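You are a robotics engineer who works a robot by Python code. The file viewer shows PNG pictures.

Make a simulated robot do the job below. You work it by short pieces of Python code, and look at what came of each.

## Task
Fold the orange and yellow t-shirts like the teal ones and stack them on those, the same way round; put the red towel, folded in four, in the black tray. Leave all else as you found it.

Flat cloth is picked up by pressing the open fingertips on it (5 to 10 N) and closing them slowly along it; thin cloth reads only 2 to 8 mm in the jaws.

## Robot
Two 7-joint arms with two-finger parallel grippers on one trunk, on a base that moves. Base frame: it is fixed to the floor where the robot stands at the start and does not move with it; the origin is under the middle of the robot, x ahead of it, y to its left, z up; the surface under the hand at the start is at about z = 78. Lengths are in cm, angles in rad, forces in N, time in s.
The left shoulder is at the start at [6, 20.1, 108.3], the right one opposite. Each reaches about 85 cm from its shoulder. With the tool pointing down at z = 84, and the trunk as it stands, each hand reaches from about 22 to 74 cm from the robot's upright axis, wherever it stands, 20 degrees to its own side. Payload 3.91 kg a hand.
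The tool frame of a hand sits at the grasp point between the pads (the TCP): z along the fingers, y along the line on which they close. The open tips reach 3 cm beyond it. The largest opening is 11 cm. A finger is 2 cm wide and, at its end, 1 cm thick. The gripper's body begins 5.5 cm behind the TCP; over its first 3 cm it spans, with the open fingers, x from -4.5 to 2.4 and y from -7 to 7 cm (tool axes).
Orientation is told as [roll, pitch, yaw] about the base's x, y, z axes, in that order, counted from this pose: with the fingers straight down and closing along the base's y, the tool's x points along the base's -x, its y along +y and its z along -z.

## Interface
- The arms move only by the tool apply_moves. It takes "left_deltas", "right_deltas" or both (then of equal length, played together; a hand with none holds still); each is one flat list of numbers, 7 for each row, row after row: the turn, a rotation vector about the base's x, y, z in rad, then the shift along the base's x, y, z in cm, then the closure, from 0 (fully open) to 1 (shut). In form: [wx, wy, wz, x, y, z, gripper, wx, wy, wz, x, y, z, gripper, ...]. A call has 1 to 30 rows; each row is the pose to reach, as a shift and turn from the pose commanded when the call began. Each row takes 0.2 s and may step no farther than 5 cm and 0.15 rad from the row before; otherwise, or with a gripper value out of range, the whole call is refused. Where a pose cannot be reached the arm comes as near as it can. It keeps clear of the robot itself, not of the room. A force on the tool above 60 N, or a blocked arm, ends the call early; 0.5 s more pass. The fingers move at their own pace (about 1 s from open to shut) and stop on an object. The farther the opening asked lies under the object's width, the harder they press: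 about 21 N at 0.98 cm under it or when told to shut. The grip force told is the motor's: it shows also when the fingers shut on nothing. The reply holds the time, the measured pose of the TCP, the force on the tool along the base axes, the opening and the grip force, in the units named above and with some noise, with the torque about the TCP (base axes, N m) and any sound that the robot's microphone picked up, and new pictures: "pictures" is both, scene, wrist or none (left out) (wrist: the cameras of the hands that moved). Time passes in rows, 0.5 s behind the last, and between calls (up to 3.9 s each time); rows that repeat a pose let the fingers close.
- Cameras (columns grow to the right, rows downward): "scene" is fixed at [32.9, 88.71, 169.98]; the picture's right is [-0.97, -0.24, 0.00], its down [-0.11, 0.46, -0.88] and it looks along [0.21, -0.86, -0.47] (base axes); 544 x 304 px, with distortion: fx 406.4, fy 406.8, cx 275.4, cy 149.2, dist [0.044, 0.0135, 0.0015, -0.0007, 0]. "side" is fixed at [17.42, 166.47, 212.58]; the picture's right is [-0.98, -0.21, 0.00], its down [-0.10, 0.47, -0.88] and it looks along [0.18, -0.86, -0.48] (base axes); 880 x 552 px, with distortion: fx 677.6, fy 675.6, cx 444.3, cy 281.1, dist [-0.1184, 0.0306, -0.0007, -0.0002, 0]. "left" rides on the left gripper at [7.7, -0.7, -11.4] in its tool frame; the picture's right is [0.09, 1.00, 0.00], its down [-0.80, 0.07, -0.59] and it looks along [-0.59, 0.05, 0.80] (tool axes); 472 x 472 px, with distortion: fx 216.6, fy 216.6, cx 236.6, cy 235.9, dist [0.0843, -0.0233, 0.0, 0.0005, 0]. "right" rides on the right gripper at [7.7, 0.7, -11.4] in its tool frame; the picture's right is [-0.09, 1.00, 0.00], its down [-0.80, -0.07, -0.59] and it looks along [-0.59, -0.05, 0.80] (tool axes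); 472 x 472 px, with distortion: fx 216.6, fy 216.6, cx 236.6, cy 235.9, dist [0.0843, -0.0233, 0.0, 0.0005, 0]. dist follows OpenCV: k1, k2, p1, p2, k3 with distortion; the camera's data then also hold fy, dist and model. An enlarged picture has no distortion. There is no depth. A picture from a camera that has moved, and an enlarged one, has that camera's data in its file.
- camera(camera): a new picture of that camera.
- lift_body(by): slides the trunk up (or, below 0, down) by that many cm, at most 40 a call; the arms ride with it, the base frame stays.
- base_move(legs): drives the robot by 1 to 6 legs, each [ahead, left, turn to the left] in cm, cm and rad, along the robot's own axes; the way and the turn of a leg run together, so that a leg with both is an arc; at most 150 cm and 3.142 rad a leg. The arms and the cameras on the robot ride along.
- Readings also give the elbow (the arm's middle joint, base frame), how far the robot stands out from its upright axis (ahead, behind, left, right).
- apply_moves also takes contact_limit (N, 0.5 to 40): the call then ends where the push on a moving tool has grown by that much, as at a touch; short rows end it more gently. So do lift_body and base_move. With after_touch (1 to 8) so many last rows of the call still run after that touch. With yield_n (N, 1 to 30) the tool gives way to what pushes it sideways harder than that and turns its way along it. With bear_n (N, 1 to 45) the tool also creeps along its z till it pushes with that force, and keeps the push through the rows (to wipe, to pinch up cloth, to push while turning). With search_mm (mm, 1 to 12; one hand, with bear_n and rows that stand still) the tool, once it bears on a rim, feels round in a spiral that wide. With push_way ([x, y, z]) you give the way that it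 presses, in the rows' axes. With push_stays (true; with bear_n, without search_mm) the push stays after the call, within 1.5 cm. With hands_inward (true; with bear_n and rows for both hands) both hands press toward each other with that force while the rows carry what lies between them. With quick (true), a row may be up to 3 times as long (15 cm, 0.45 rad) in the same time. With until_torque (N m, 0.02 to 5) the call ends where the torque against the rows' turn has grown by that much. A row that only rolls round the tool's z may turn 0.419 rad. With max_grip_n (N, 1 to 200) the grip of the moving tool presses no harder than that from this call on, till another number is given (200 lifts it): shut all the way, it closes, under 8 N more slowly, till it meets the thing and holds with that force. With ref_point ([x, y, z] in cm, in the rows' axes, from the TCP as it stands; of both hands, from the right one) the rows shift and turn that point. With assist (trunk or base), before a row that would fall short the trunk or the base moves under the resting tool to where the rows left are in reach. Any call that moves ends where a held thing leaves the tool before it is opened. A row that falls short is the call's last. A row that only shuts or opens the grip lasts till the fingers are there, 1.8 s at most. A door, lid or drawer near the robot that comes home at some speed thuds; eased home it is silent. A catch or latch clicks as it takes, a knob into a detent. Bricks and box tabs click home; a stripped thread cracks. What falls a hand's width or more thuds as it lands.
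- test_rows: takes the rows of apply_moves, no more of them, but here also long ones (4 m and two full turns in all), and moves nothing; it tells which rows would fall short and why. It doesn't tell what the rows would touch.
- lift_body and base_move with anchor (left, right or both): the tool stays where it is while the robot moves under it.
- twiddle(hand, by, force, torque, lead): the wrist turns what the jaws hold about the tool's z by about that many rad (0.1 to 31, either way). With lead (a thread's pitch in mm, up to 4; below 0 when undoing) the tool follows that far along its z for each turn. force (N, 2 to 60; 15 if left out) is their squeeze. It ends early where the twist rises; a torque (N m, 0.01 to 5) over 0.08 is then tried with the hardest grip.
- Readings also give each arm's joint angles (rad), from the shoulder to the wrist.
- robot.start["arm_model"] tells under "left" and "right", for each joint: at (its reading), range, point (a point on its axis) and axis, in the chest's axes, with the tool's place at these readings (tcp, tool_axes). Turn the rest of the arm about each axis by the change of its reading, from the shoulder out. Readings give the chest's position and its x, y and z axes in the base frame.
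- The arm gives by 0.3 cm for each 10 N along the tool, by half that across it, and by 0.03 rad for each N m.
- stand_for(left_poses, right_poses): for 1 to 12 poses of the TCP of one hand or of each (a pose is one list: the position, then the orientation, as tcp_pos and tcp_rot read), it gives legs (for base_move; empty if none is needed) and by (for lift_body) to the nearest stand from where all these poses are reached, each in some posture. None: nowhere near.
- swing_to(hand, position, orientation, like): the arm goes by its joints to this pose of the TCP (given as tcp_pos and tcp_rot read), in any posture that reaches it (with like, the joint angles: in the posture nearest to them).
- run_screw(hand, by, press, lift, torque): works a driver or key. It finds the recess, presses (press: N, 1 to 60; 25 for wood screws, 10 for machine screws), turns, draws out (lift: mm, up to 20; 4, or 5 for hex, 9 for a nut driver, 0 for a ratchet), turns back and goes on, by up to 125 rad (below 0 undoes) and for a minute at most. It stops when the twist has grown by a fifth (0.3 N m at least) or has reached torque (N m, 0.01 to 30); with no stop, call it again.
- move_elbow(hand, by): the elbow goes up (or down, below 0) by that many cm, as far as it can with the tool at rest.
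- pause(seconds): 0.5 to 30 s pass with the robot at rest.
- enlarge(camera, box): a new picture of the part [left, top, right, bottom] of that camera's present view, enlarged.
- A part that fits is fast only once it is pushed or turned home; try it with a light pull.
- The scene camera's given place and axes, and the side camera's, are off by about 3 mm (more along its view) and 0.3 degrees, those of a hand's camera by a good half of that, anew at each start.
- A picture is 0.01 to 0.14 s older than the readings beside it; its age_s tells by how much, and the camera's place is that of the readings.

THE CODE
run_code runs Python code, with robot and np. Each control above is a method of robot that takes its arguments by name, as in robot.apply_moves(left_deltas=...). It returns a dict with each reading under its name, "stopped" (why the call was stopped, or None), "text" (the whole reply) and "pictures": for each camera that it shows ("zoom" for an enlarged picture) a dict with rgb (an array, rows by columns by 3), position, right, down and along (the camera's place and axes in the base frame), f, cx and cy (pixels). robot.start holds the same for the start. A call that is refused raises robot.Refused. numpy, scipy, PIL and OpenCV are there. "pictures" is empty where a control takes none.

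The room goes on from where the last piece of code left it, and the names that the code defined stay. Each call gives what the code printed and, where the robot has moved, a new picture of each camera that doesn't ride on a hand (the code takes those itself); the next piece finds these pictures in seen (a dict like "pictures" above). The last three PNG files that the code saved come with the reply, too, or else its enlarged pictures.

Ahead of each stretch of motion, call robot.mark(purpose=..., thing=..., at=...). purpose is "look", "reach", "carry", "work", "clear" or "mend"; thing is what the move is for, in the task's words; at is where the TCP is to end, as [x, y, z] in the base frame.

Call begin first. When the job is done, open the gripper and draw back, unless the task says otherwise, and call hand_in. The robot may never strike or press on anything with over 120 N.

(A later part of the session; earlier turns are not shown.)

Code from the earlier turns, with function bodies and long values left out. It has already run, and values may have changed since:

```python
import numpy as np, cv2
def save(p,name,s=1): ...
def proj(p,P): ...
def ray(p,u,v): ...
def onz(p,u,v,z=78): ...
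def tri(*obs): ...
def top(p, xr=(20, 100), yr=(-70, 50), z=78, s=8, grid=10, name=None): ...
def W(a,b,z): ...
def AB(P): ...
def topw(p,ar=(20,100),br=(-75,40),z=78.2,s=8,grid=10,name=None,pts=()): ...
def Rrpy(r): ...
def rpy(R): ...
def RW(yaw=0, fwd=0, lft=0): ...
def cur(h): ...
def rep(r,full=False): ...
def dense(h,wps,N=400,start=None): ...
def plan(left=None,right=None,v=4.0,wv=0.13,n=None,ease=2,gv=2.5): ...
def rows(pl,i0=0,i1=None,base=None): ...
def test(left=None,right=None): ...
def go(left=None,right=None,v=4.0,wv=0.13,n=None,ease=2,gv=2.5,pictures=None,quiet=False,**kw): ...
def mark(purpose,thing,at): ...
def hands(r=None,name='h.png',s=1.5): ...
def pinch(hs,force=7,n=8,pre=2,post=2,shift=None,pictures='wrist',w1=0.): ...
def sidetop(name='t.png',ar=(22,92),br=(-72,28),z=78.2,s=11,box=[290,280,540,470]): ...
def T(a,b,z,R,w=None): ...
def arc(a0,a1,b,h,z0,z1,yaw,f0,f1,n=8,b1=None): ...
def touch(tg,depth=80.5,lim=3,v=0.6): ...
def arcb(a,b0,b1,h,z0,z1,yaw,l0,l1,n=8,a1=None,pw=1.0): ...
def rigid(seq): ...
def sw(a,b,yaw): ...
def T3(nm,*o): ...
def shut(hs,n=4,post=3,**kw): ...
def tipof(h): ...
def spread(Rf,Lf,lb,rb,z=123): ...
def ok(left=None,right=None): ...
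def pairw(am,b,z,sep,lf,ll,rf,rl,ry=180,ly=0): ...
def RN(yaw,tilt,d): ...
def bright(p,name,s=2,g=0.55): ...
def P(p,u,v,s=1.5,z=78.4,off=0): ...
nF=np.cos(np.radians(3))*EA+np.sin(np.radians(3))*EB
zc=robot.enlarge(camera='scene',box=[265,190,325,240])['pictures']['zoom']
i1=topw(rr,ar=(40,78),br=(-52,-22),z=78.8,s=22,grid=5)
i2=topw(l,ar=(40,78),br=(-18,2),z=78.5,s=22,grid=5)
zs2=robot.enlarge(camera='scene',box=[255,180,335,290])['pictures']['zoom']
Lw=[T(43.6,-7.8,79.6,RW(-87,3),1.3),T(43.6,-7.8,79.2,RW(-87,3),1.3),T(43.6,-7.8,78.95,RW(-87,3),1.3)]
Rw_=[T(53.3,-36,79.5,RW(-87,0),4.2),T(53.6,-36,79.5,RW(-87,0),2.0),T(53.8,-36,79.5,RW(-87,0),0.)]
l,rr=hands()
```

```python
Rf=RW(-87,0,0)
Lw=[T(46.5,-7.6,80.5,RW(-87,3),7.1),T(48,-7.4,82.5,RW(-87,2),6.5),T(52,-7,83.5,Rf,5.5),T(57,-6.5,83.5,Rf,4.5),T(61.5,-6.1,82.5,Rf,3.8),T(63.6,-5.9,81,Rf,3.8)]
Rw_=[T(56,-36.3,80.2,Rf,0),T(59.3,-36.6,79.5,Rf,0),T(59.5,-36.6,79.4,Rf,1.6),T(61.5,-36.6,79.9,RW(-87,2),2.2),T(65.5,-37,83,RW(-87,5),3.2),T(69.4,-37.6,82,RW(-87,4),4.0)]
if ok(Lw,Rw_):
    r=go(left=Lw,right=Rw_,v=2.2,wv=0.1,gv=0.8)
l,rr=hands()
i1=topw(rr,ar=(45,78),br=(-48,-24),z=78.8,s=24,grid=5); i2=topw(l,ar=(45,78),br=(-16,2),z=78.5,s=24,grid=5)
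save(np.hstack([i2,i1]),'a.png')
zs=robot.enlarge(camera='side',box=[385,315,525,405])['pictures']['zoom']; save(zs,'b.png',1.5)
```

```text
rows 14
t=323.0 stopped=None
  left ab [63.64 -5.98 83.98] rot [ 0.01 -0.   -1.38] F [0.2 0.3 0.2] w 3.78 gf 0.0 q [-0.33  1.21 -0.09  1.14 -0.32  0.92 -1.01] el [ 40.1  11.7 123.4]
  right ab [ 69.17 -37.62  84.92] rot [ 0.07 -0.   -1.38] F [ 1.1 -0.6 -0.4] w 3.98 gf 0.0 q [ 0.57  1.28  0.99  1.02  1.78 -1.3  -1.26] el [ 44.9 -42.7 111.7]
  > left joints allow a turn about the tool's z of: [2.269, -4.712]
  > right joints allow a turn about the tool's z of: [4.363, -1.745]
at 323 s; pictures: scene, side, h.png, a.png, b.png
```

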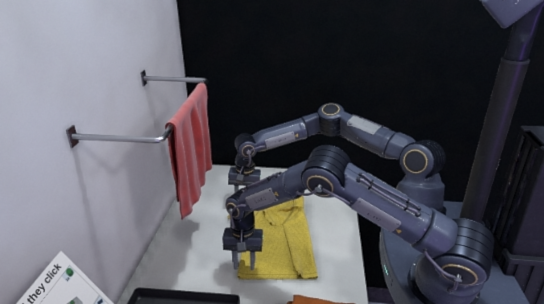

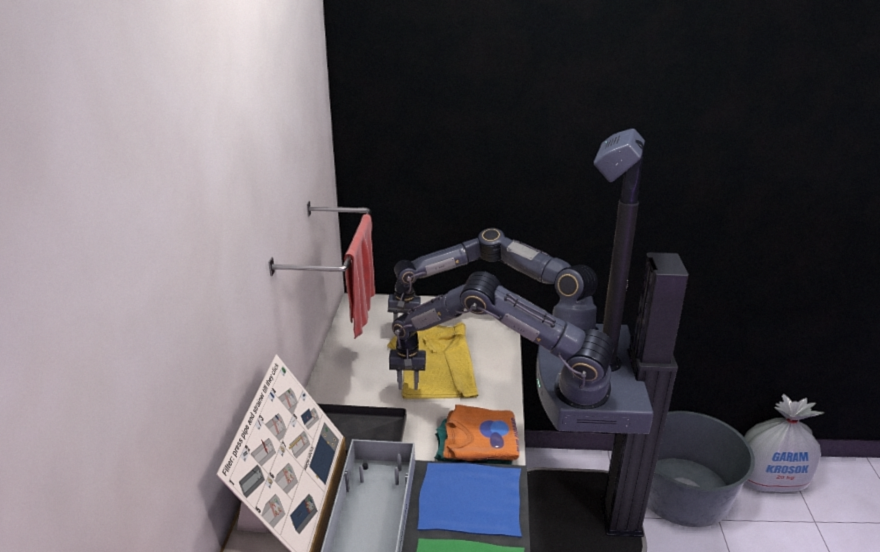

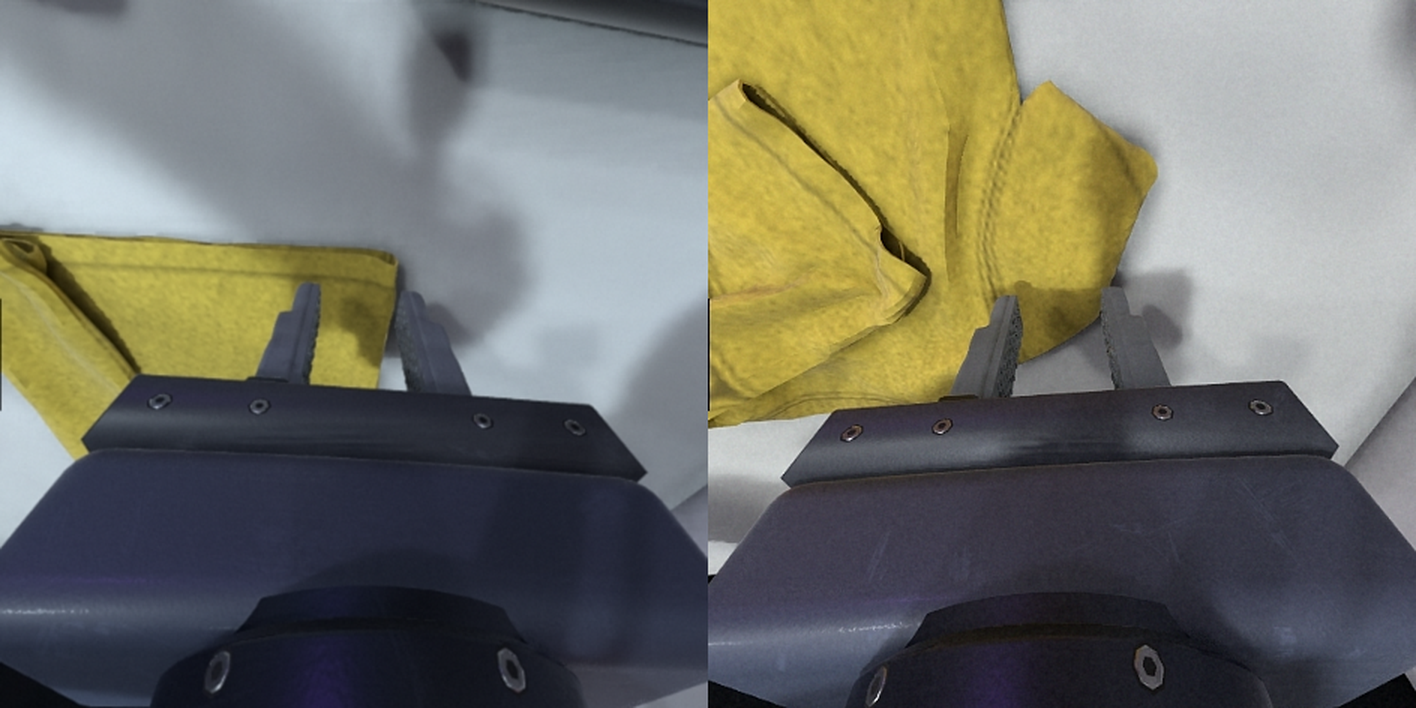

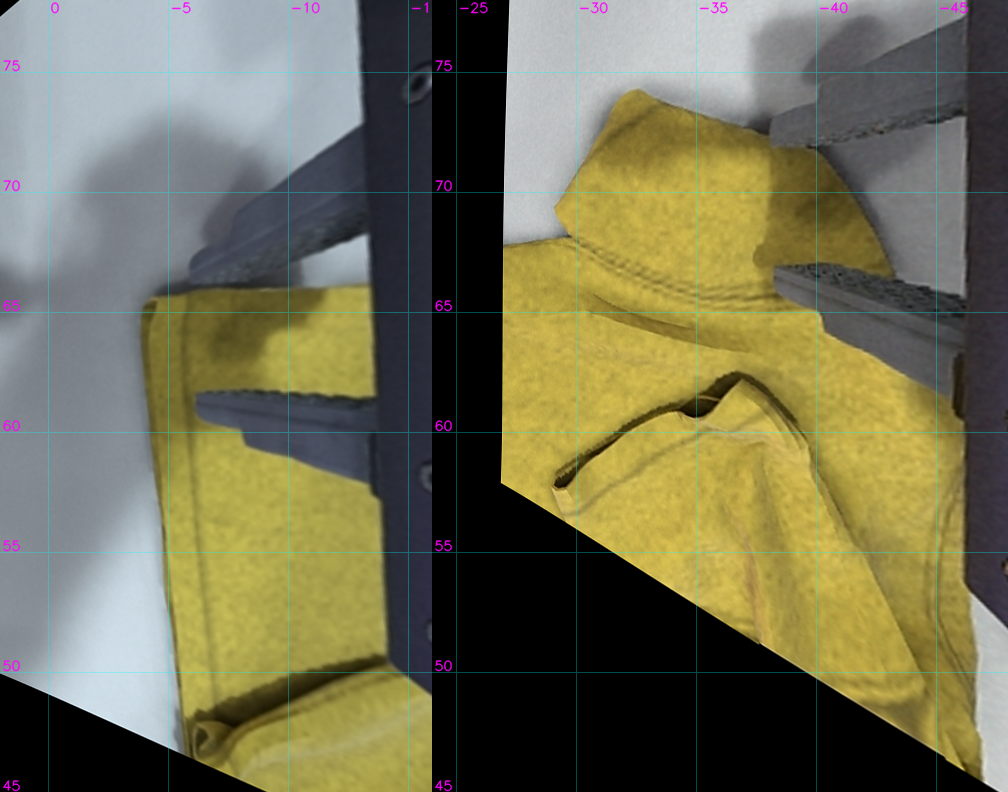

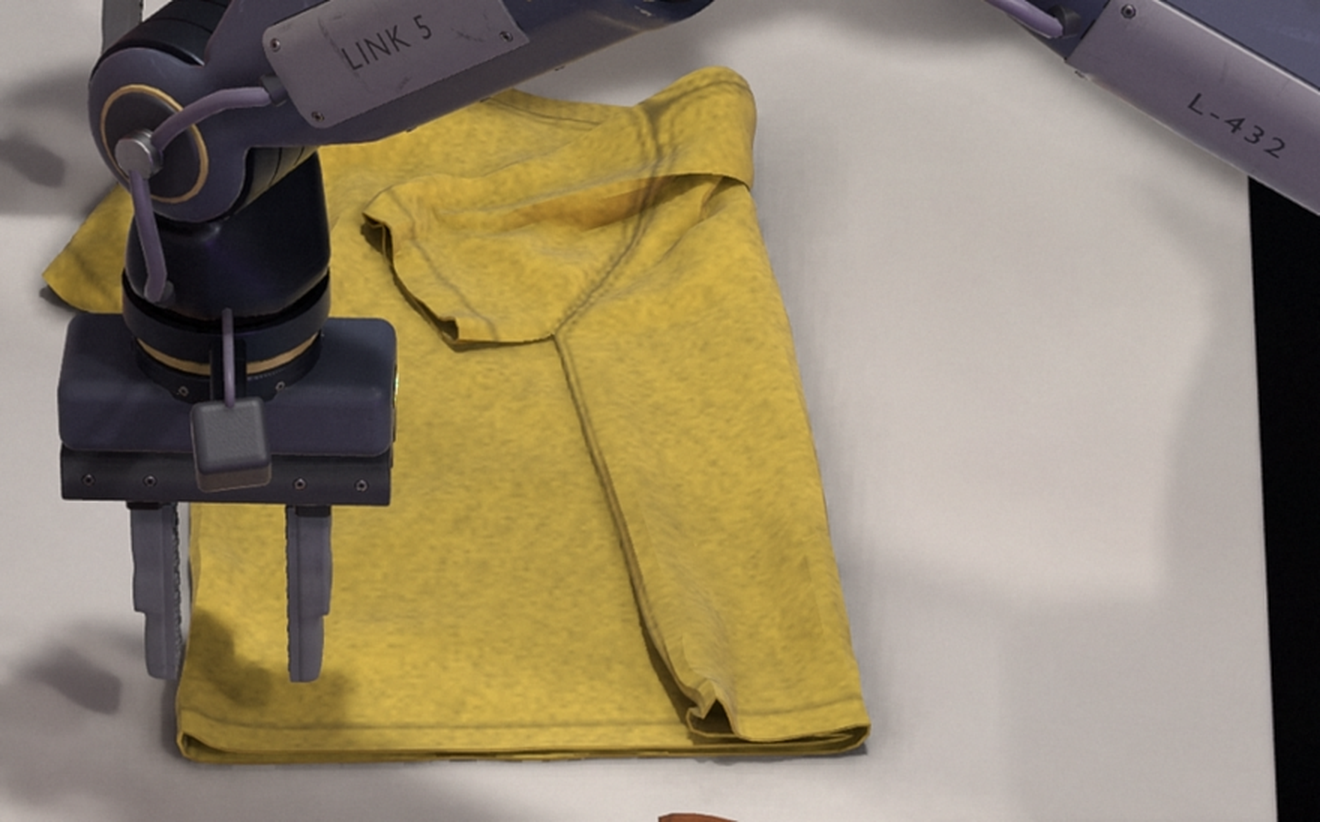

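```python
p=sidetop('t.png',ar=(35,80),br=(-55,2),z=78.8,s=19,box=[385,315,525,405])
zc=robot.enlarge(camera='scene',box=[260,185,320,235])['pictures']['zoom']; save(zc,'c.png',2.2)
zs2=robot.enlarge(camera='side',box=[425,317,480,357])['pictures']['zoom']; save(zs2,'b.png',1.4)
```

```text
at 323 s; pictures: t.png, c.png, b.png
```

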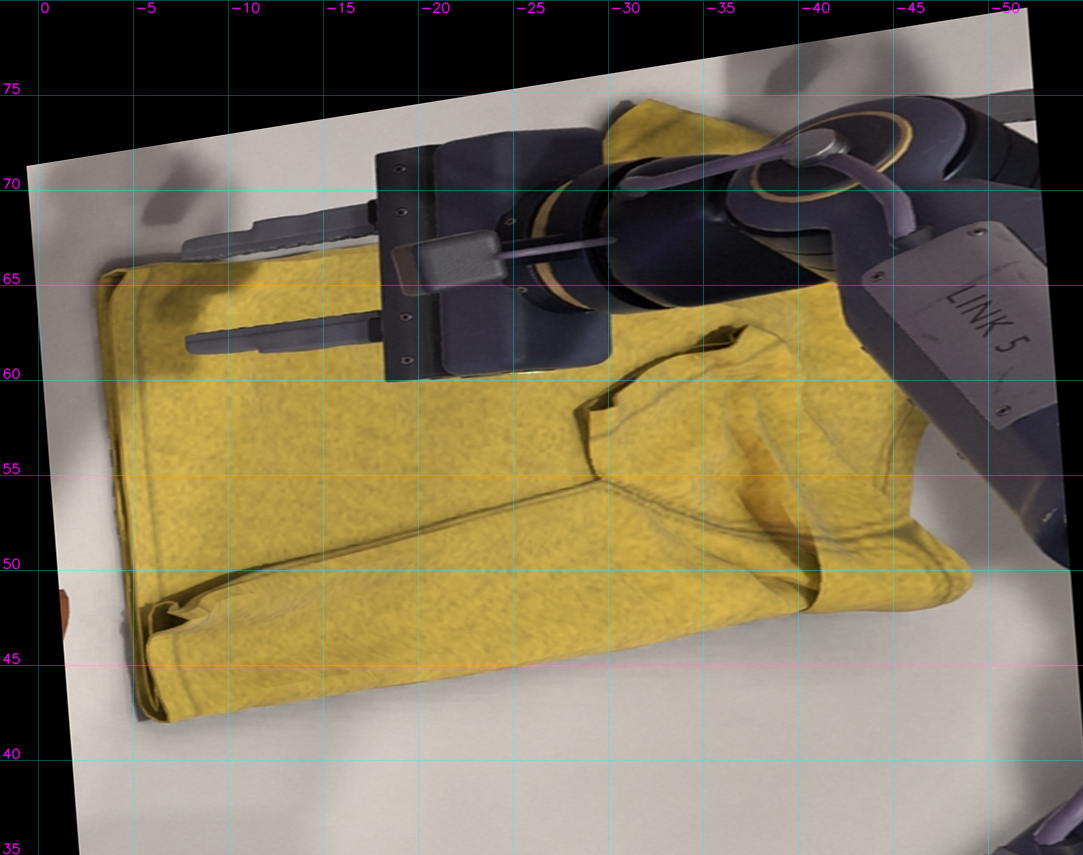

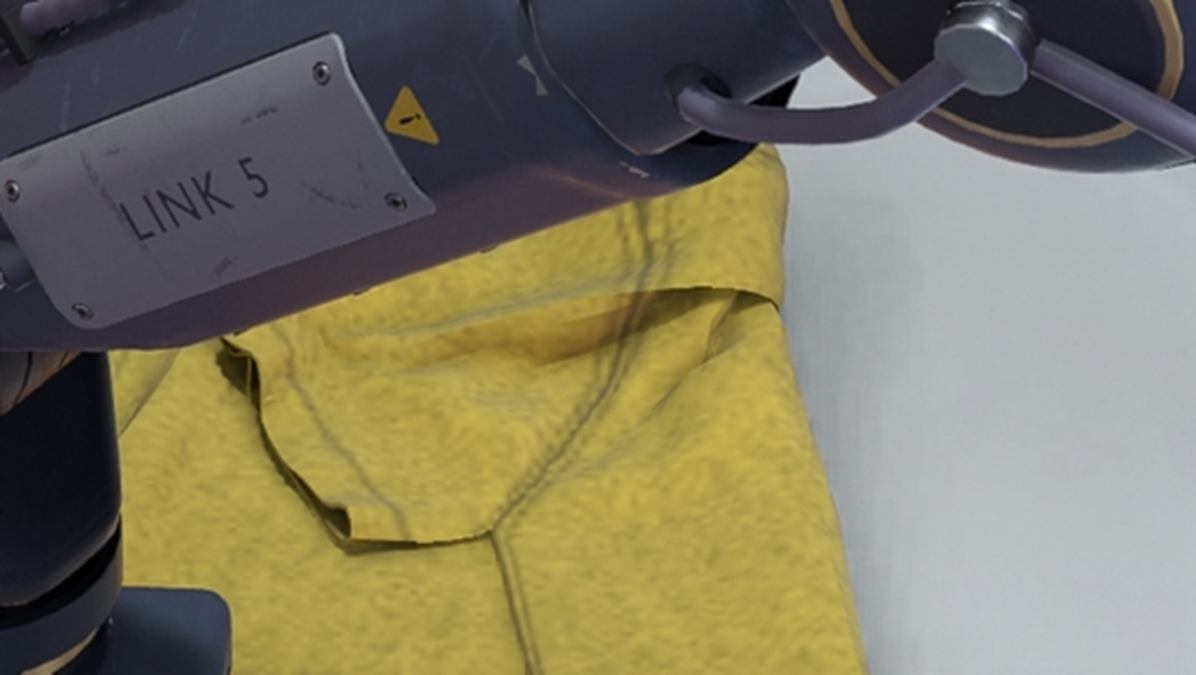

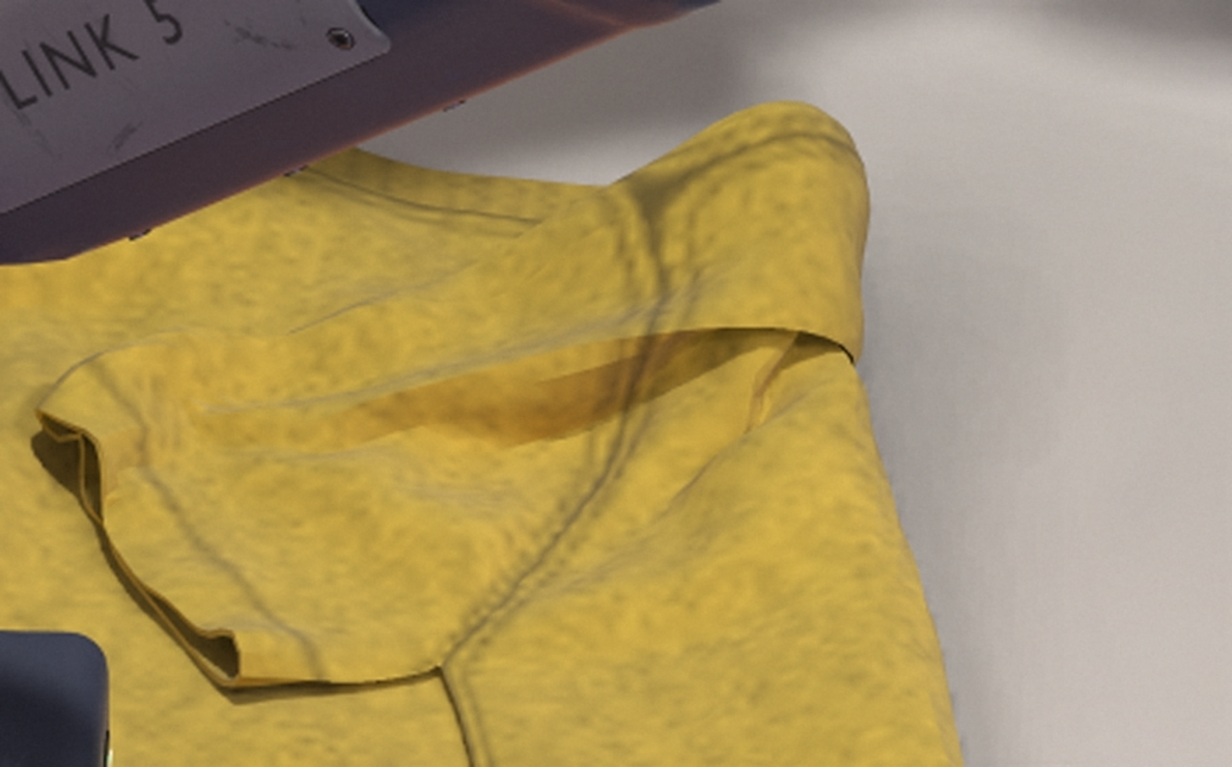

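```python
Rg=RW(-8,0,0)
Rw_=[T(64,-38,84.5,RW(-58,2),4.0),T(57.5,-38.2,84.5,RW(-28,0),3.9),T(54.3,-38.3,82.5,Rg,3.8)]
mark('mend','yellow t-shirt sleeve',W(54.3,-38.3,82.5))
if ok(None,Rw_):
    r=go(right=Rw_,v=3.5,wv=0.145)
rr=robot.camera(camera='right')['pictures']['right']
zr=robot.enlarge(camera='right',box=[130,40,350,260])['pictures']['zoom']; save(zr,'a.png',2)
topw(rr,ar=(42,68),br=(-52,-26),z=80,s=30,grid=5,name='t.png');
```

```text
rows 12
t=325.8 stopped=None
  left ab [63.62 -5.99 83.98] rot [ 0.01 -0.   -1.38] F [ 0.1 -0.1  0.1] w 3.78 gf 0.0 q [-0.33  1.21 -0.09  1.14 -0.32  0.92 -1.02] el [ 40.2  11.7 123.4]
  right ab [ 54.31 -38.35  85.52] rot [ 0.   -0.   -0.01] F [ 1.1 -0.4 -0.5] w 3.98 gf 0.0 q [ 0.92  1.11  1.1   1.67  1.72 -1.3  -2.36] el [ 37.2 -51.8 114.4]
  > right joints allow a turn about the tool's z of: [5.934, -0.524]
at 326 s; pictures: scene, side, a.png, t.png
```

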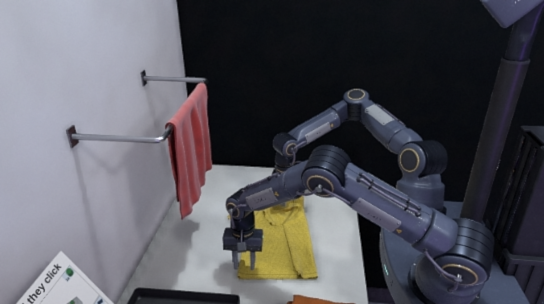

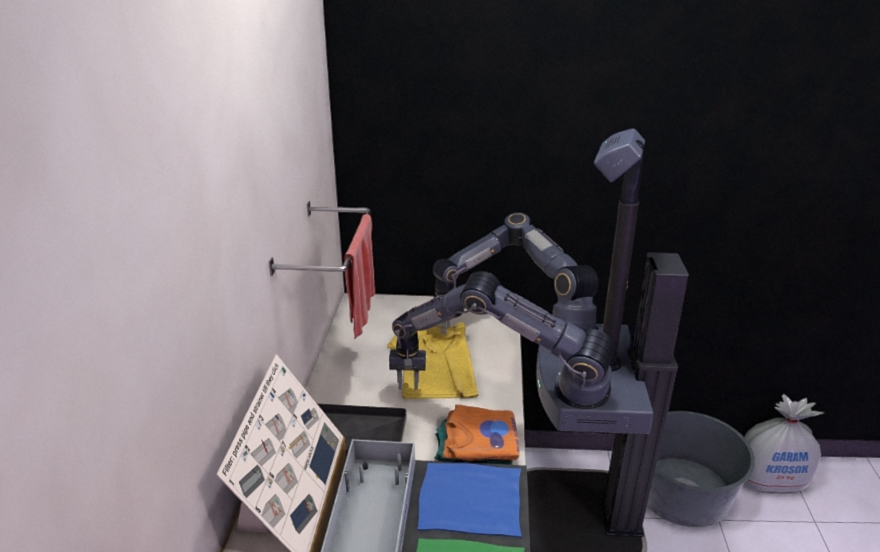

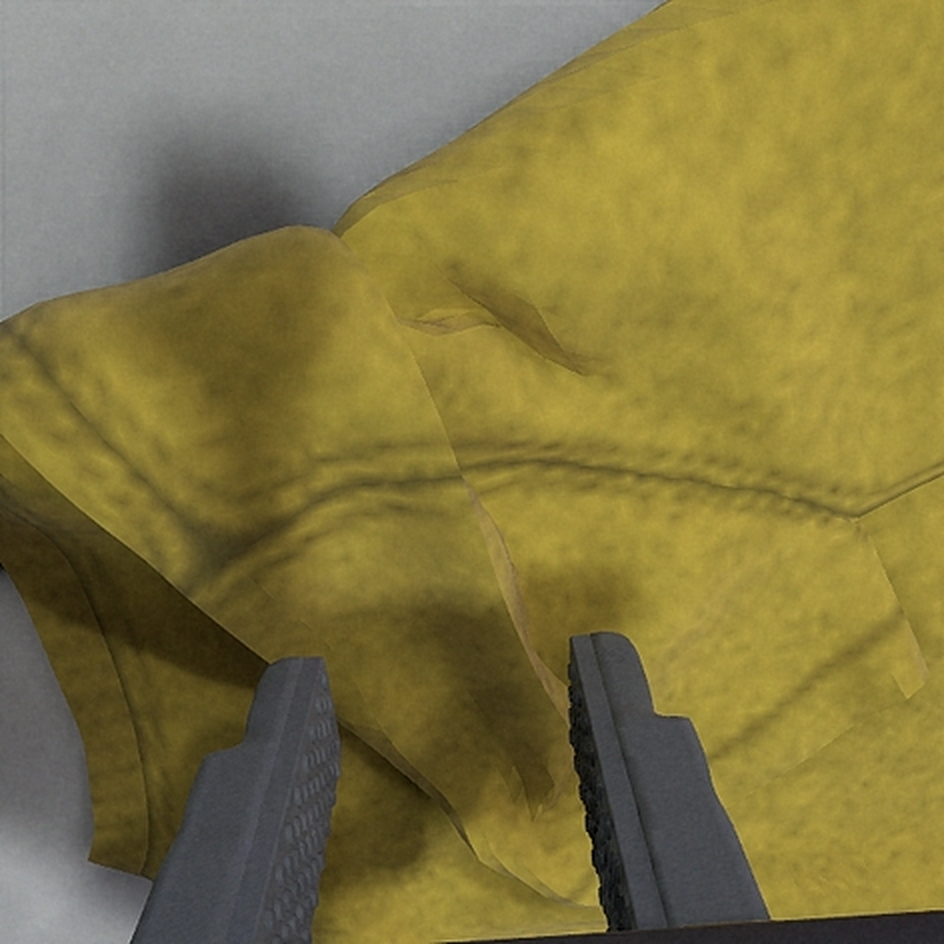

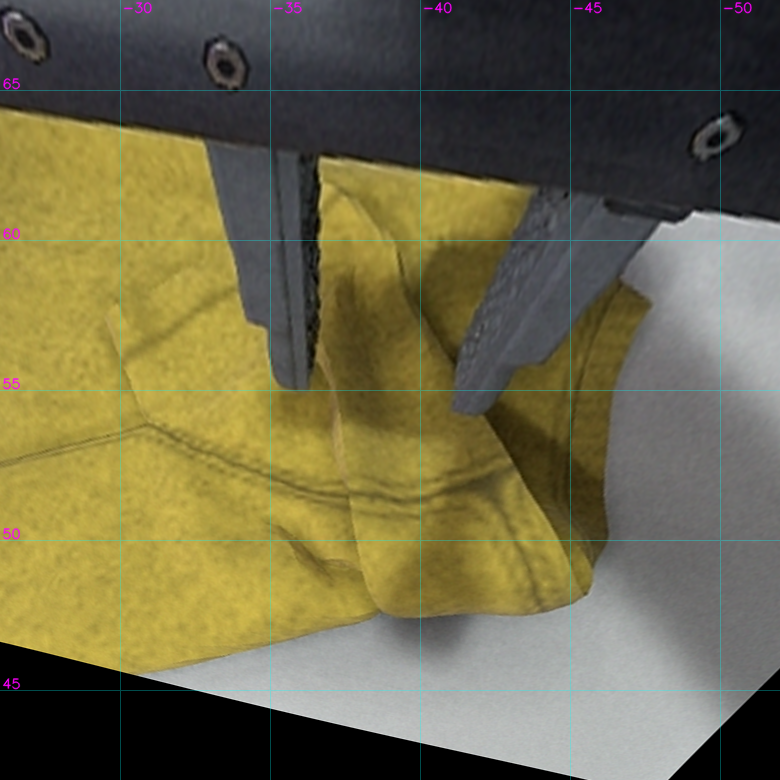

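```python
Rg=RW(-3,0,0)
r=go(right=[T(54.0,-38.4,79.3,Rg,3.8)],v=1.8,ease=1,quiet=True)
r=shut(['right'],n=4,post=2,pictures='wrist')
rr=r['pictures']['right']; save(rr,'a.png',2)
```

```text
t=343.0 stopped=None
  left ab [63.61 -5.99 83.99] rot [ 0.01 -0.   -1.38] F [-0.1  0.1  0.1] w 3.78 gf 0.0 q [-0.33  1.21 -0.09  1.14 -0.32  0.92 -1.02] el [ 40.2  11.7 123.4]
  right ab [ 54.01 -38.35  82.3 ] rot [-0.    0.    0.09] F [ 0.8 -0.3 -0.6] w 0.29 gf 7.2 q [ 0.92  1.16  1.05  1.67  1.67 -1.26 -2.44] el [ 37.7 -51.7 112.7]
  > right joints allow a turn about the tool's z of: [6.109, -0.524]
at 343 s; pictures: scene, side, a.png
```

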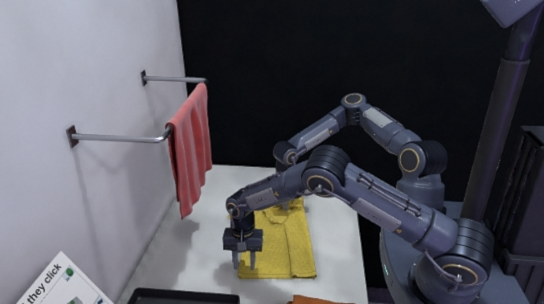

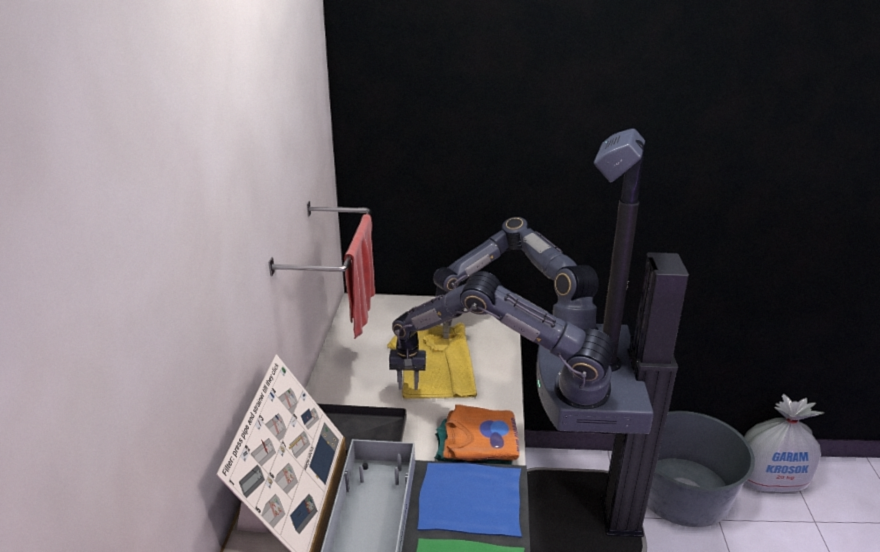

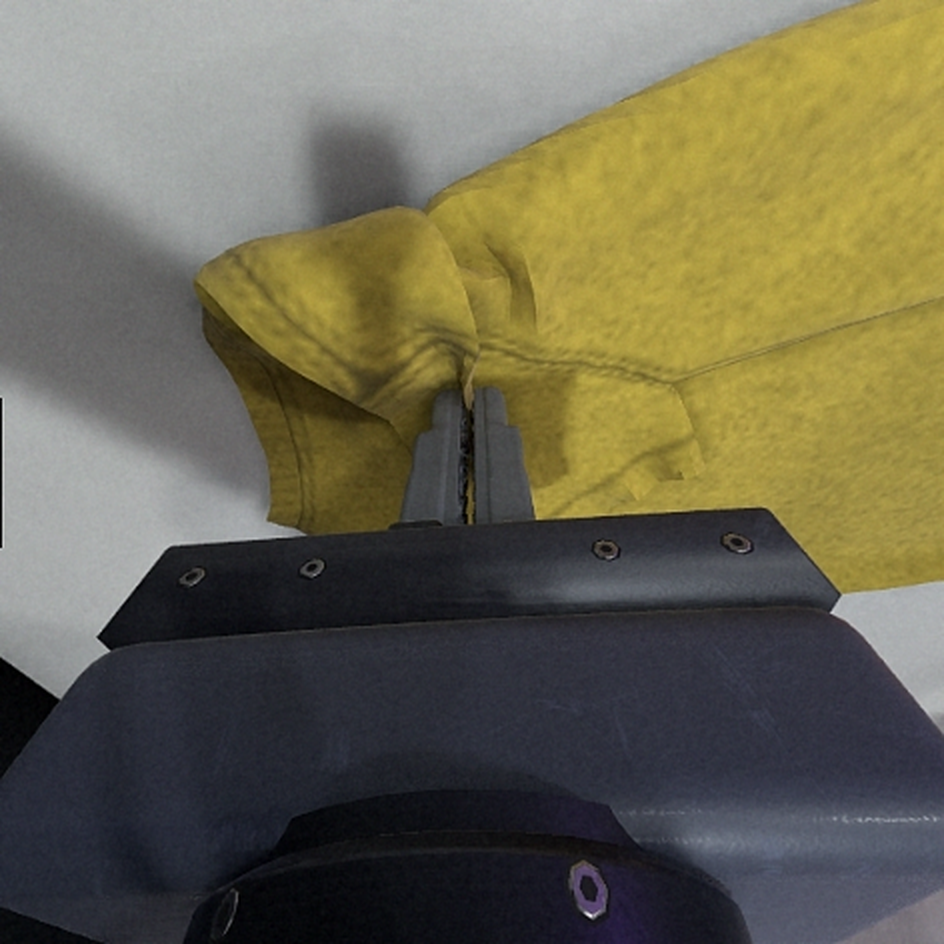

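```python
Rw_=[T(52.3,-38.3,81.6,RW(-4,12)),T(48.5,-38.4,83,RW(-6,26)),T(45.6,-38.5,82.5,RW(-8,32)),T(47.0,-38.4,80.6,RW(-8,12))]
mark('mend','yellow t-shirt sleeve',Rw_[-1][0])
if ok(None,Rw_):
    r=go(right=Rw_,v=1.6,wv=0.1)
rr=robot.camera(camera='right')['pictures']['right']; save(rr,'a.png',2)
p=sidetop('t.png',ar=(35,80),br=(-55,2),z=78.8,s=19,box=[385,315,525,405]); save(p,'b.png',1.5)
```

```text
rows 13
t=346.8 stopped=None
  left ab [63.6  -5.98 83.99] rot [ 0.01 -0.   -1.38] F [-0.1  0.3 -0.1] w 3.78 gf 0.1 q [-0.33  1.21 -0.09  1.14 -0.32  0.92 -1.02] el [ 40.2  11.7 123.4]
  right ab [ 46.35 -38.39  83.54] rot [ 0.04 -0.21 -0.01] F [ 0.9 -0.1 -0.6] w 0.27 gf 7.2 q [ 1.18  1.02  1.09  2.11  1.41 -1.02 -2.08] el [ 30.3 -56.  116.1]
  > right joints allow a turn about the tool's z of: [5.236, -0.873]
at 347 s; pictures: scene, side, a.png, t.png, b.png
```

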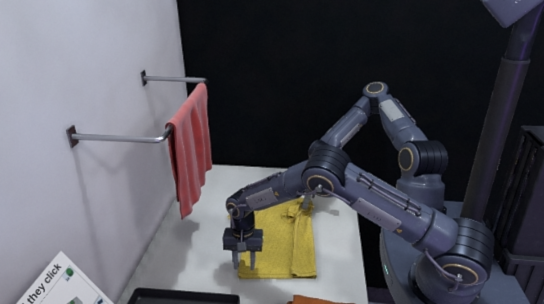

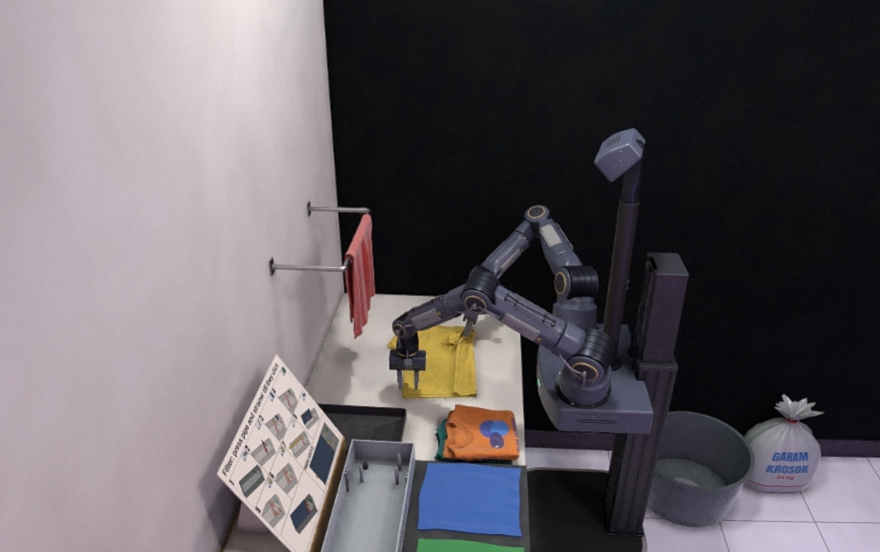

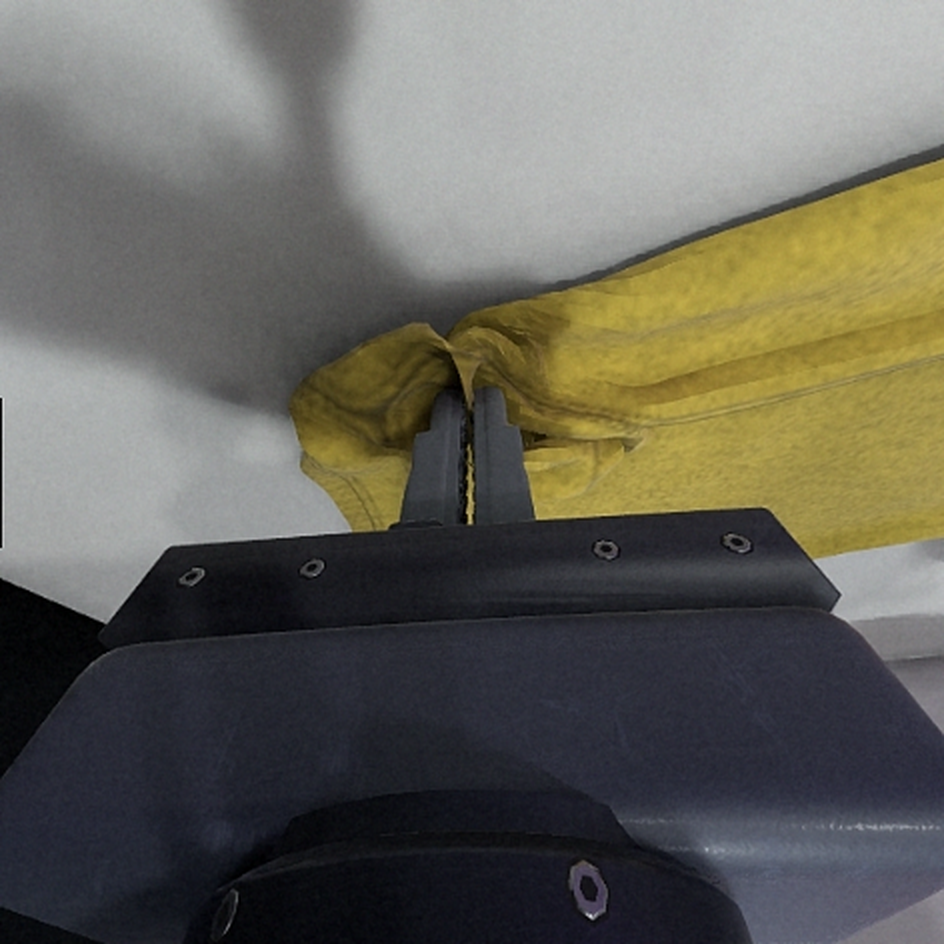

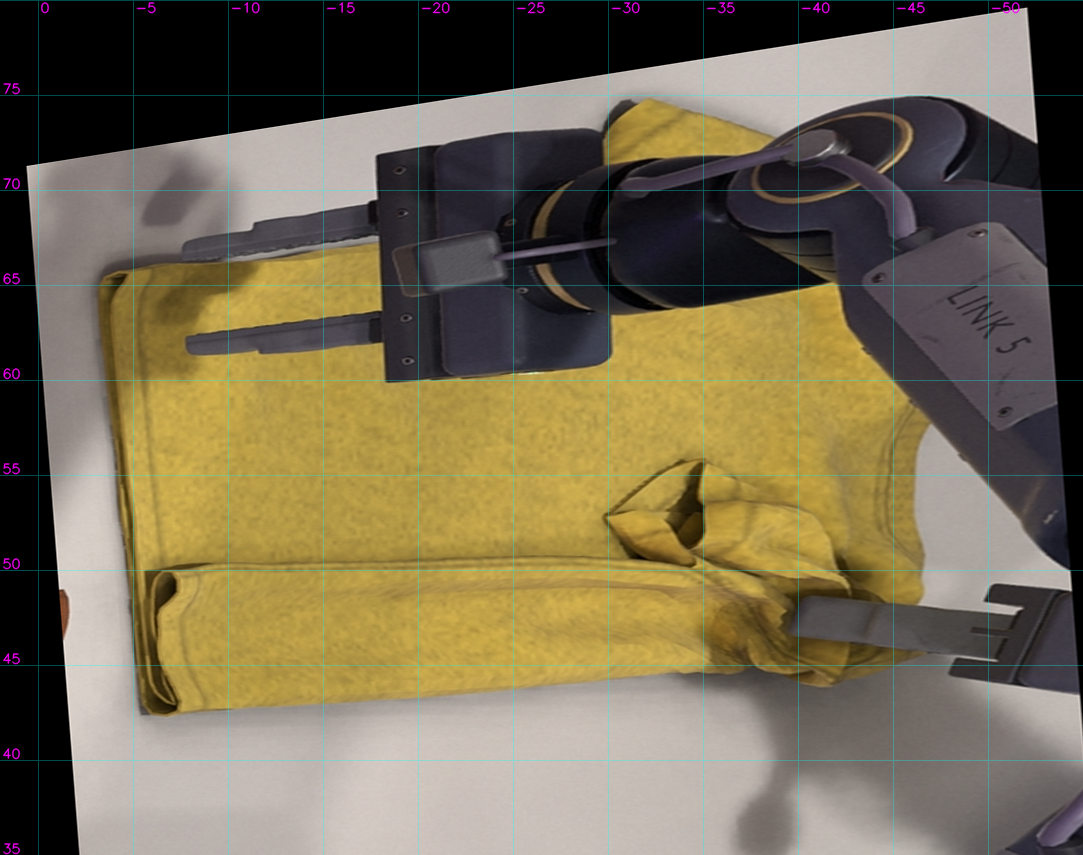

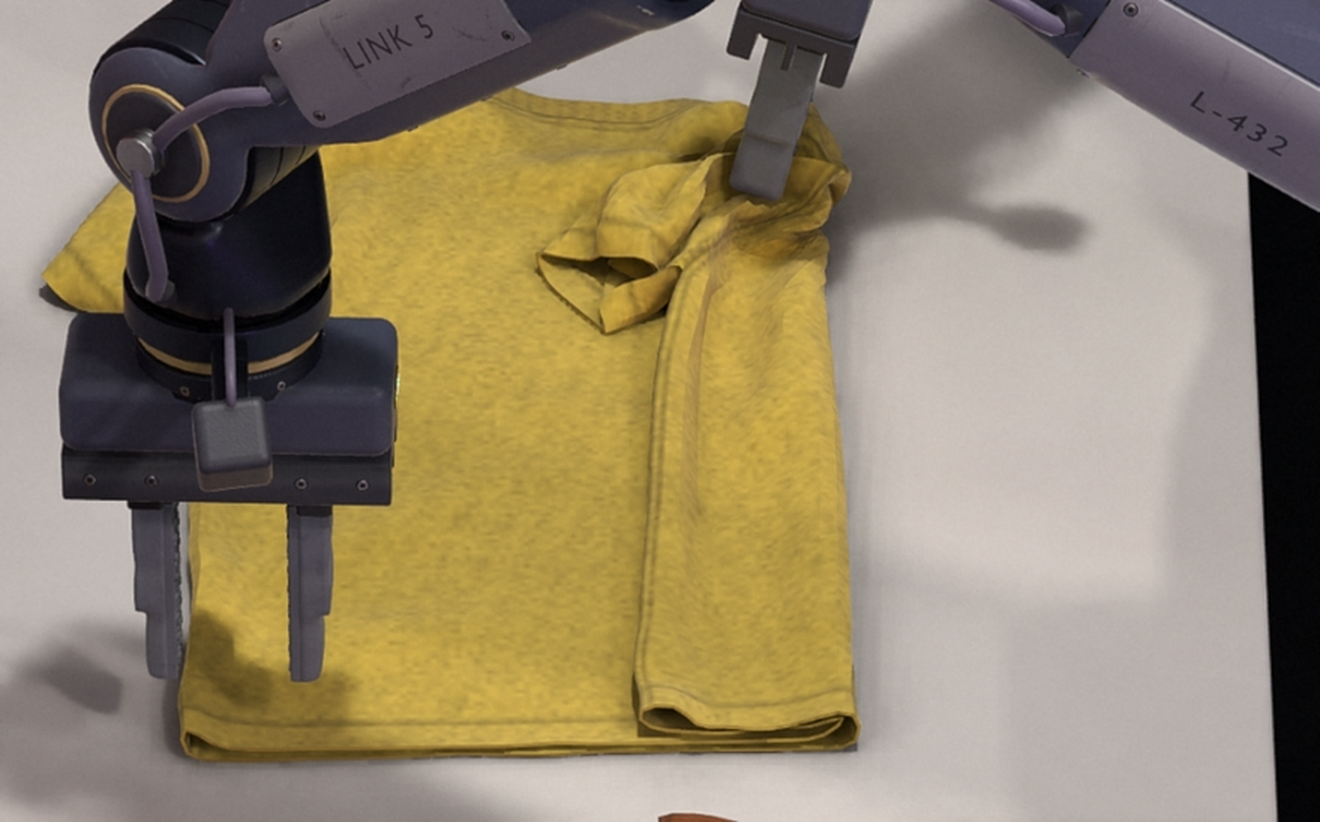

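```python
Rf=RW(-87,0,0)
Rw_=[T(48.4,-37.3,80.0,RW(-6,2),0),T(48.5,-37.2,79.9,RW(-6,0),2.6),T(49.5,-37.3,83.5,RW(-10,0),3.0),T(56,-37.5,85.5,RW(-35,0),3.6),T(64,-37.6,85,RW(-64,2),4.0),T(70.0,-37.6,82,RW(-87,3),4.0)]
mark('reach','yellow t-shirt sleeve',W(70,-37.6,85))
if ok(None,Rw_):
    r=go(right=Rw_,v=3.2,wv=0.145,gv=1.0)
l,rr=hands()
p=sidetop('t.png',ar=(35,80),br=(-55,2),z=78.8,s=19,box=[385,315,525,405]); save(p,'b.png',1.5)
```

```text
rows 17
t=350.9 stopped=None
  left ab [63.61 -5.99 84.  ] rot [ 0.01 -0.   -1.38] F [0.2 0.  0. ] w 3.78 gf 0.0 q [-0.33  1.21 -0.09  1.14 -0.32  0.92 -1.01] el [ 40.2  11.7 123.5]
  right ab [ 69.79 -37.62  84.99] rot [ 0.05  0.   -1.39] F [ 0.7 -0.2 -0.2] w 4.0 gf 0.0 q [ 0.53  1.29  0.96  0.95  1.82 -1.32 -1.29] el [ 45.49 -41.5  111.8 ]
  > right joints allow a turn about the tool's z of: [4.363, -1.571]
at 351 s; pictures: scene, side, h.png, t.png, b.png
```

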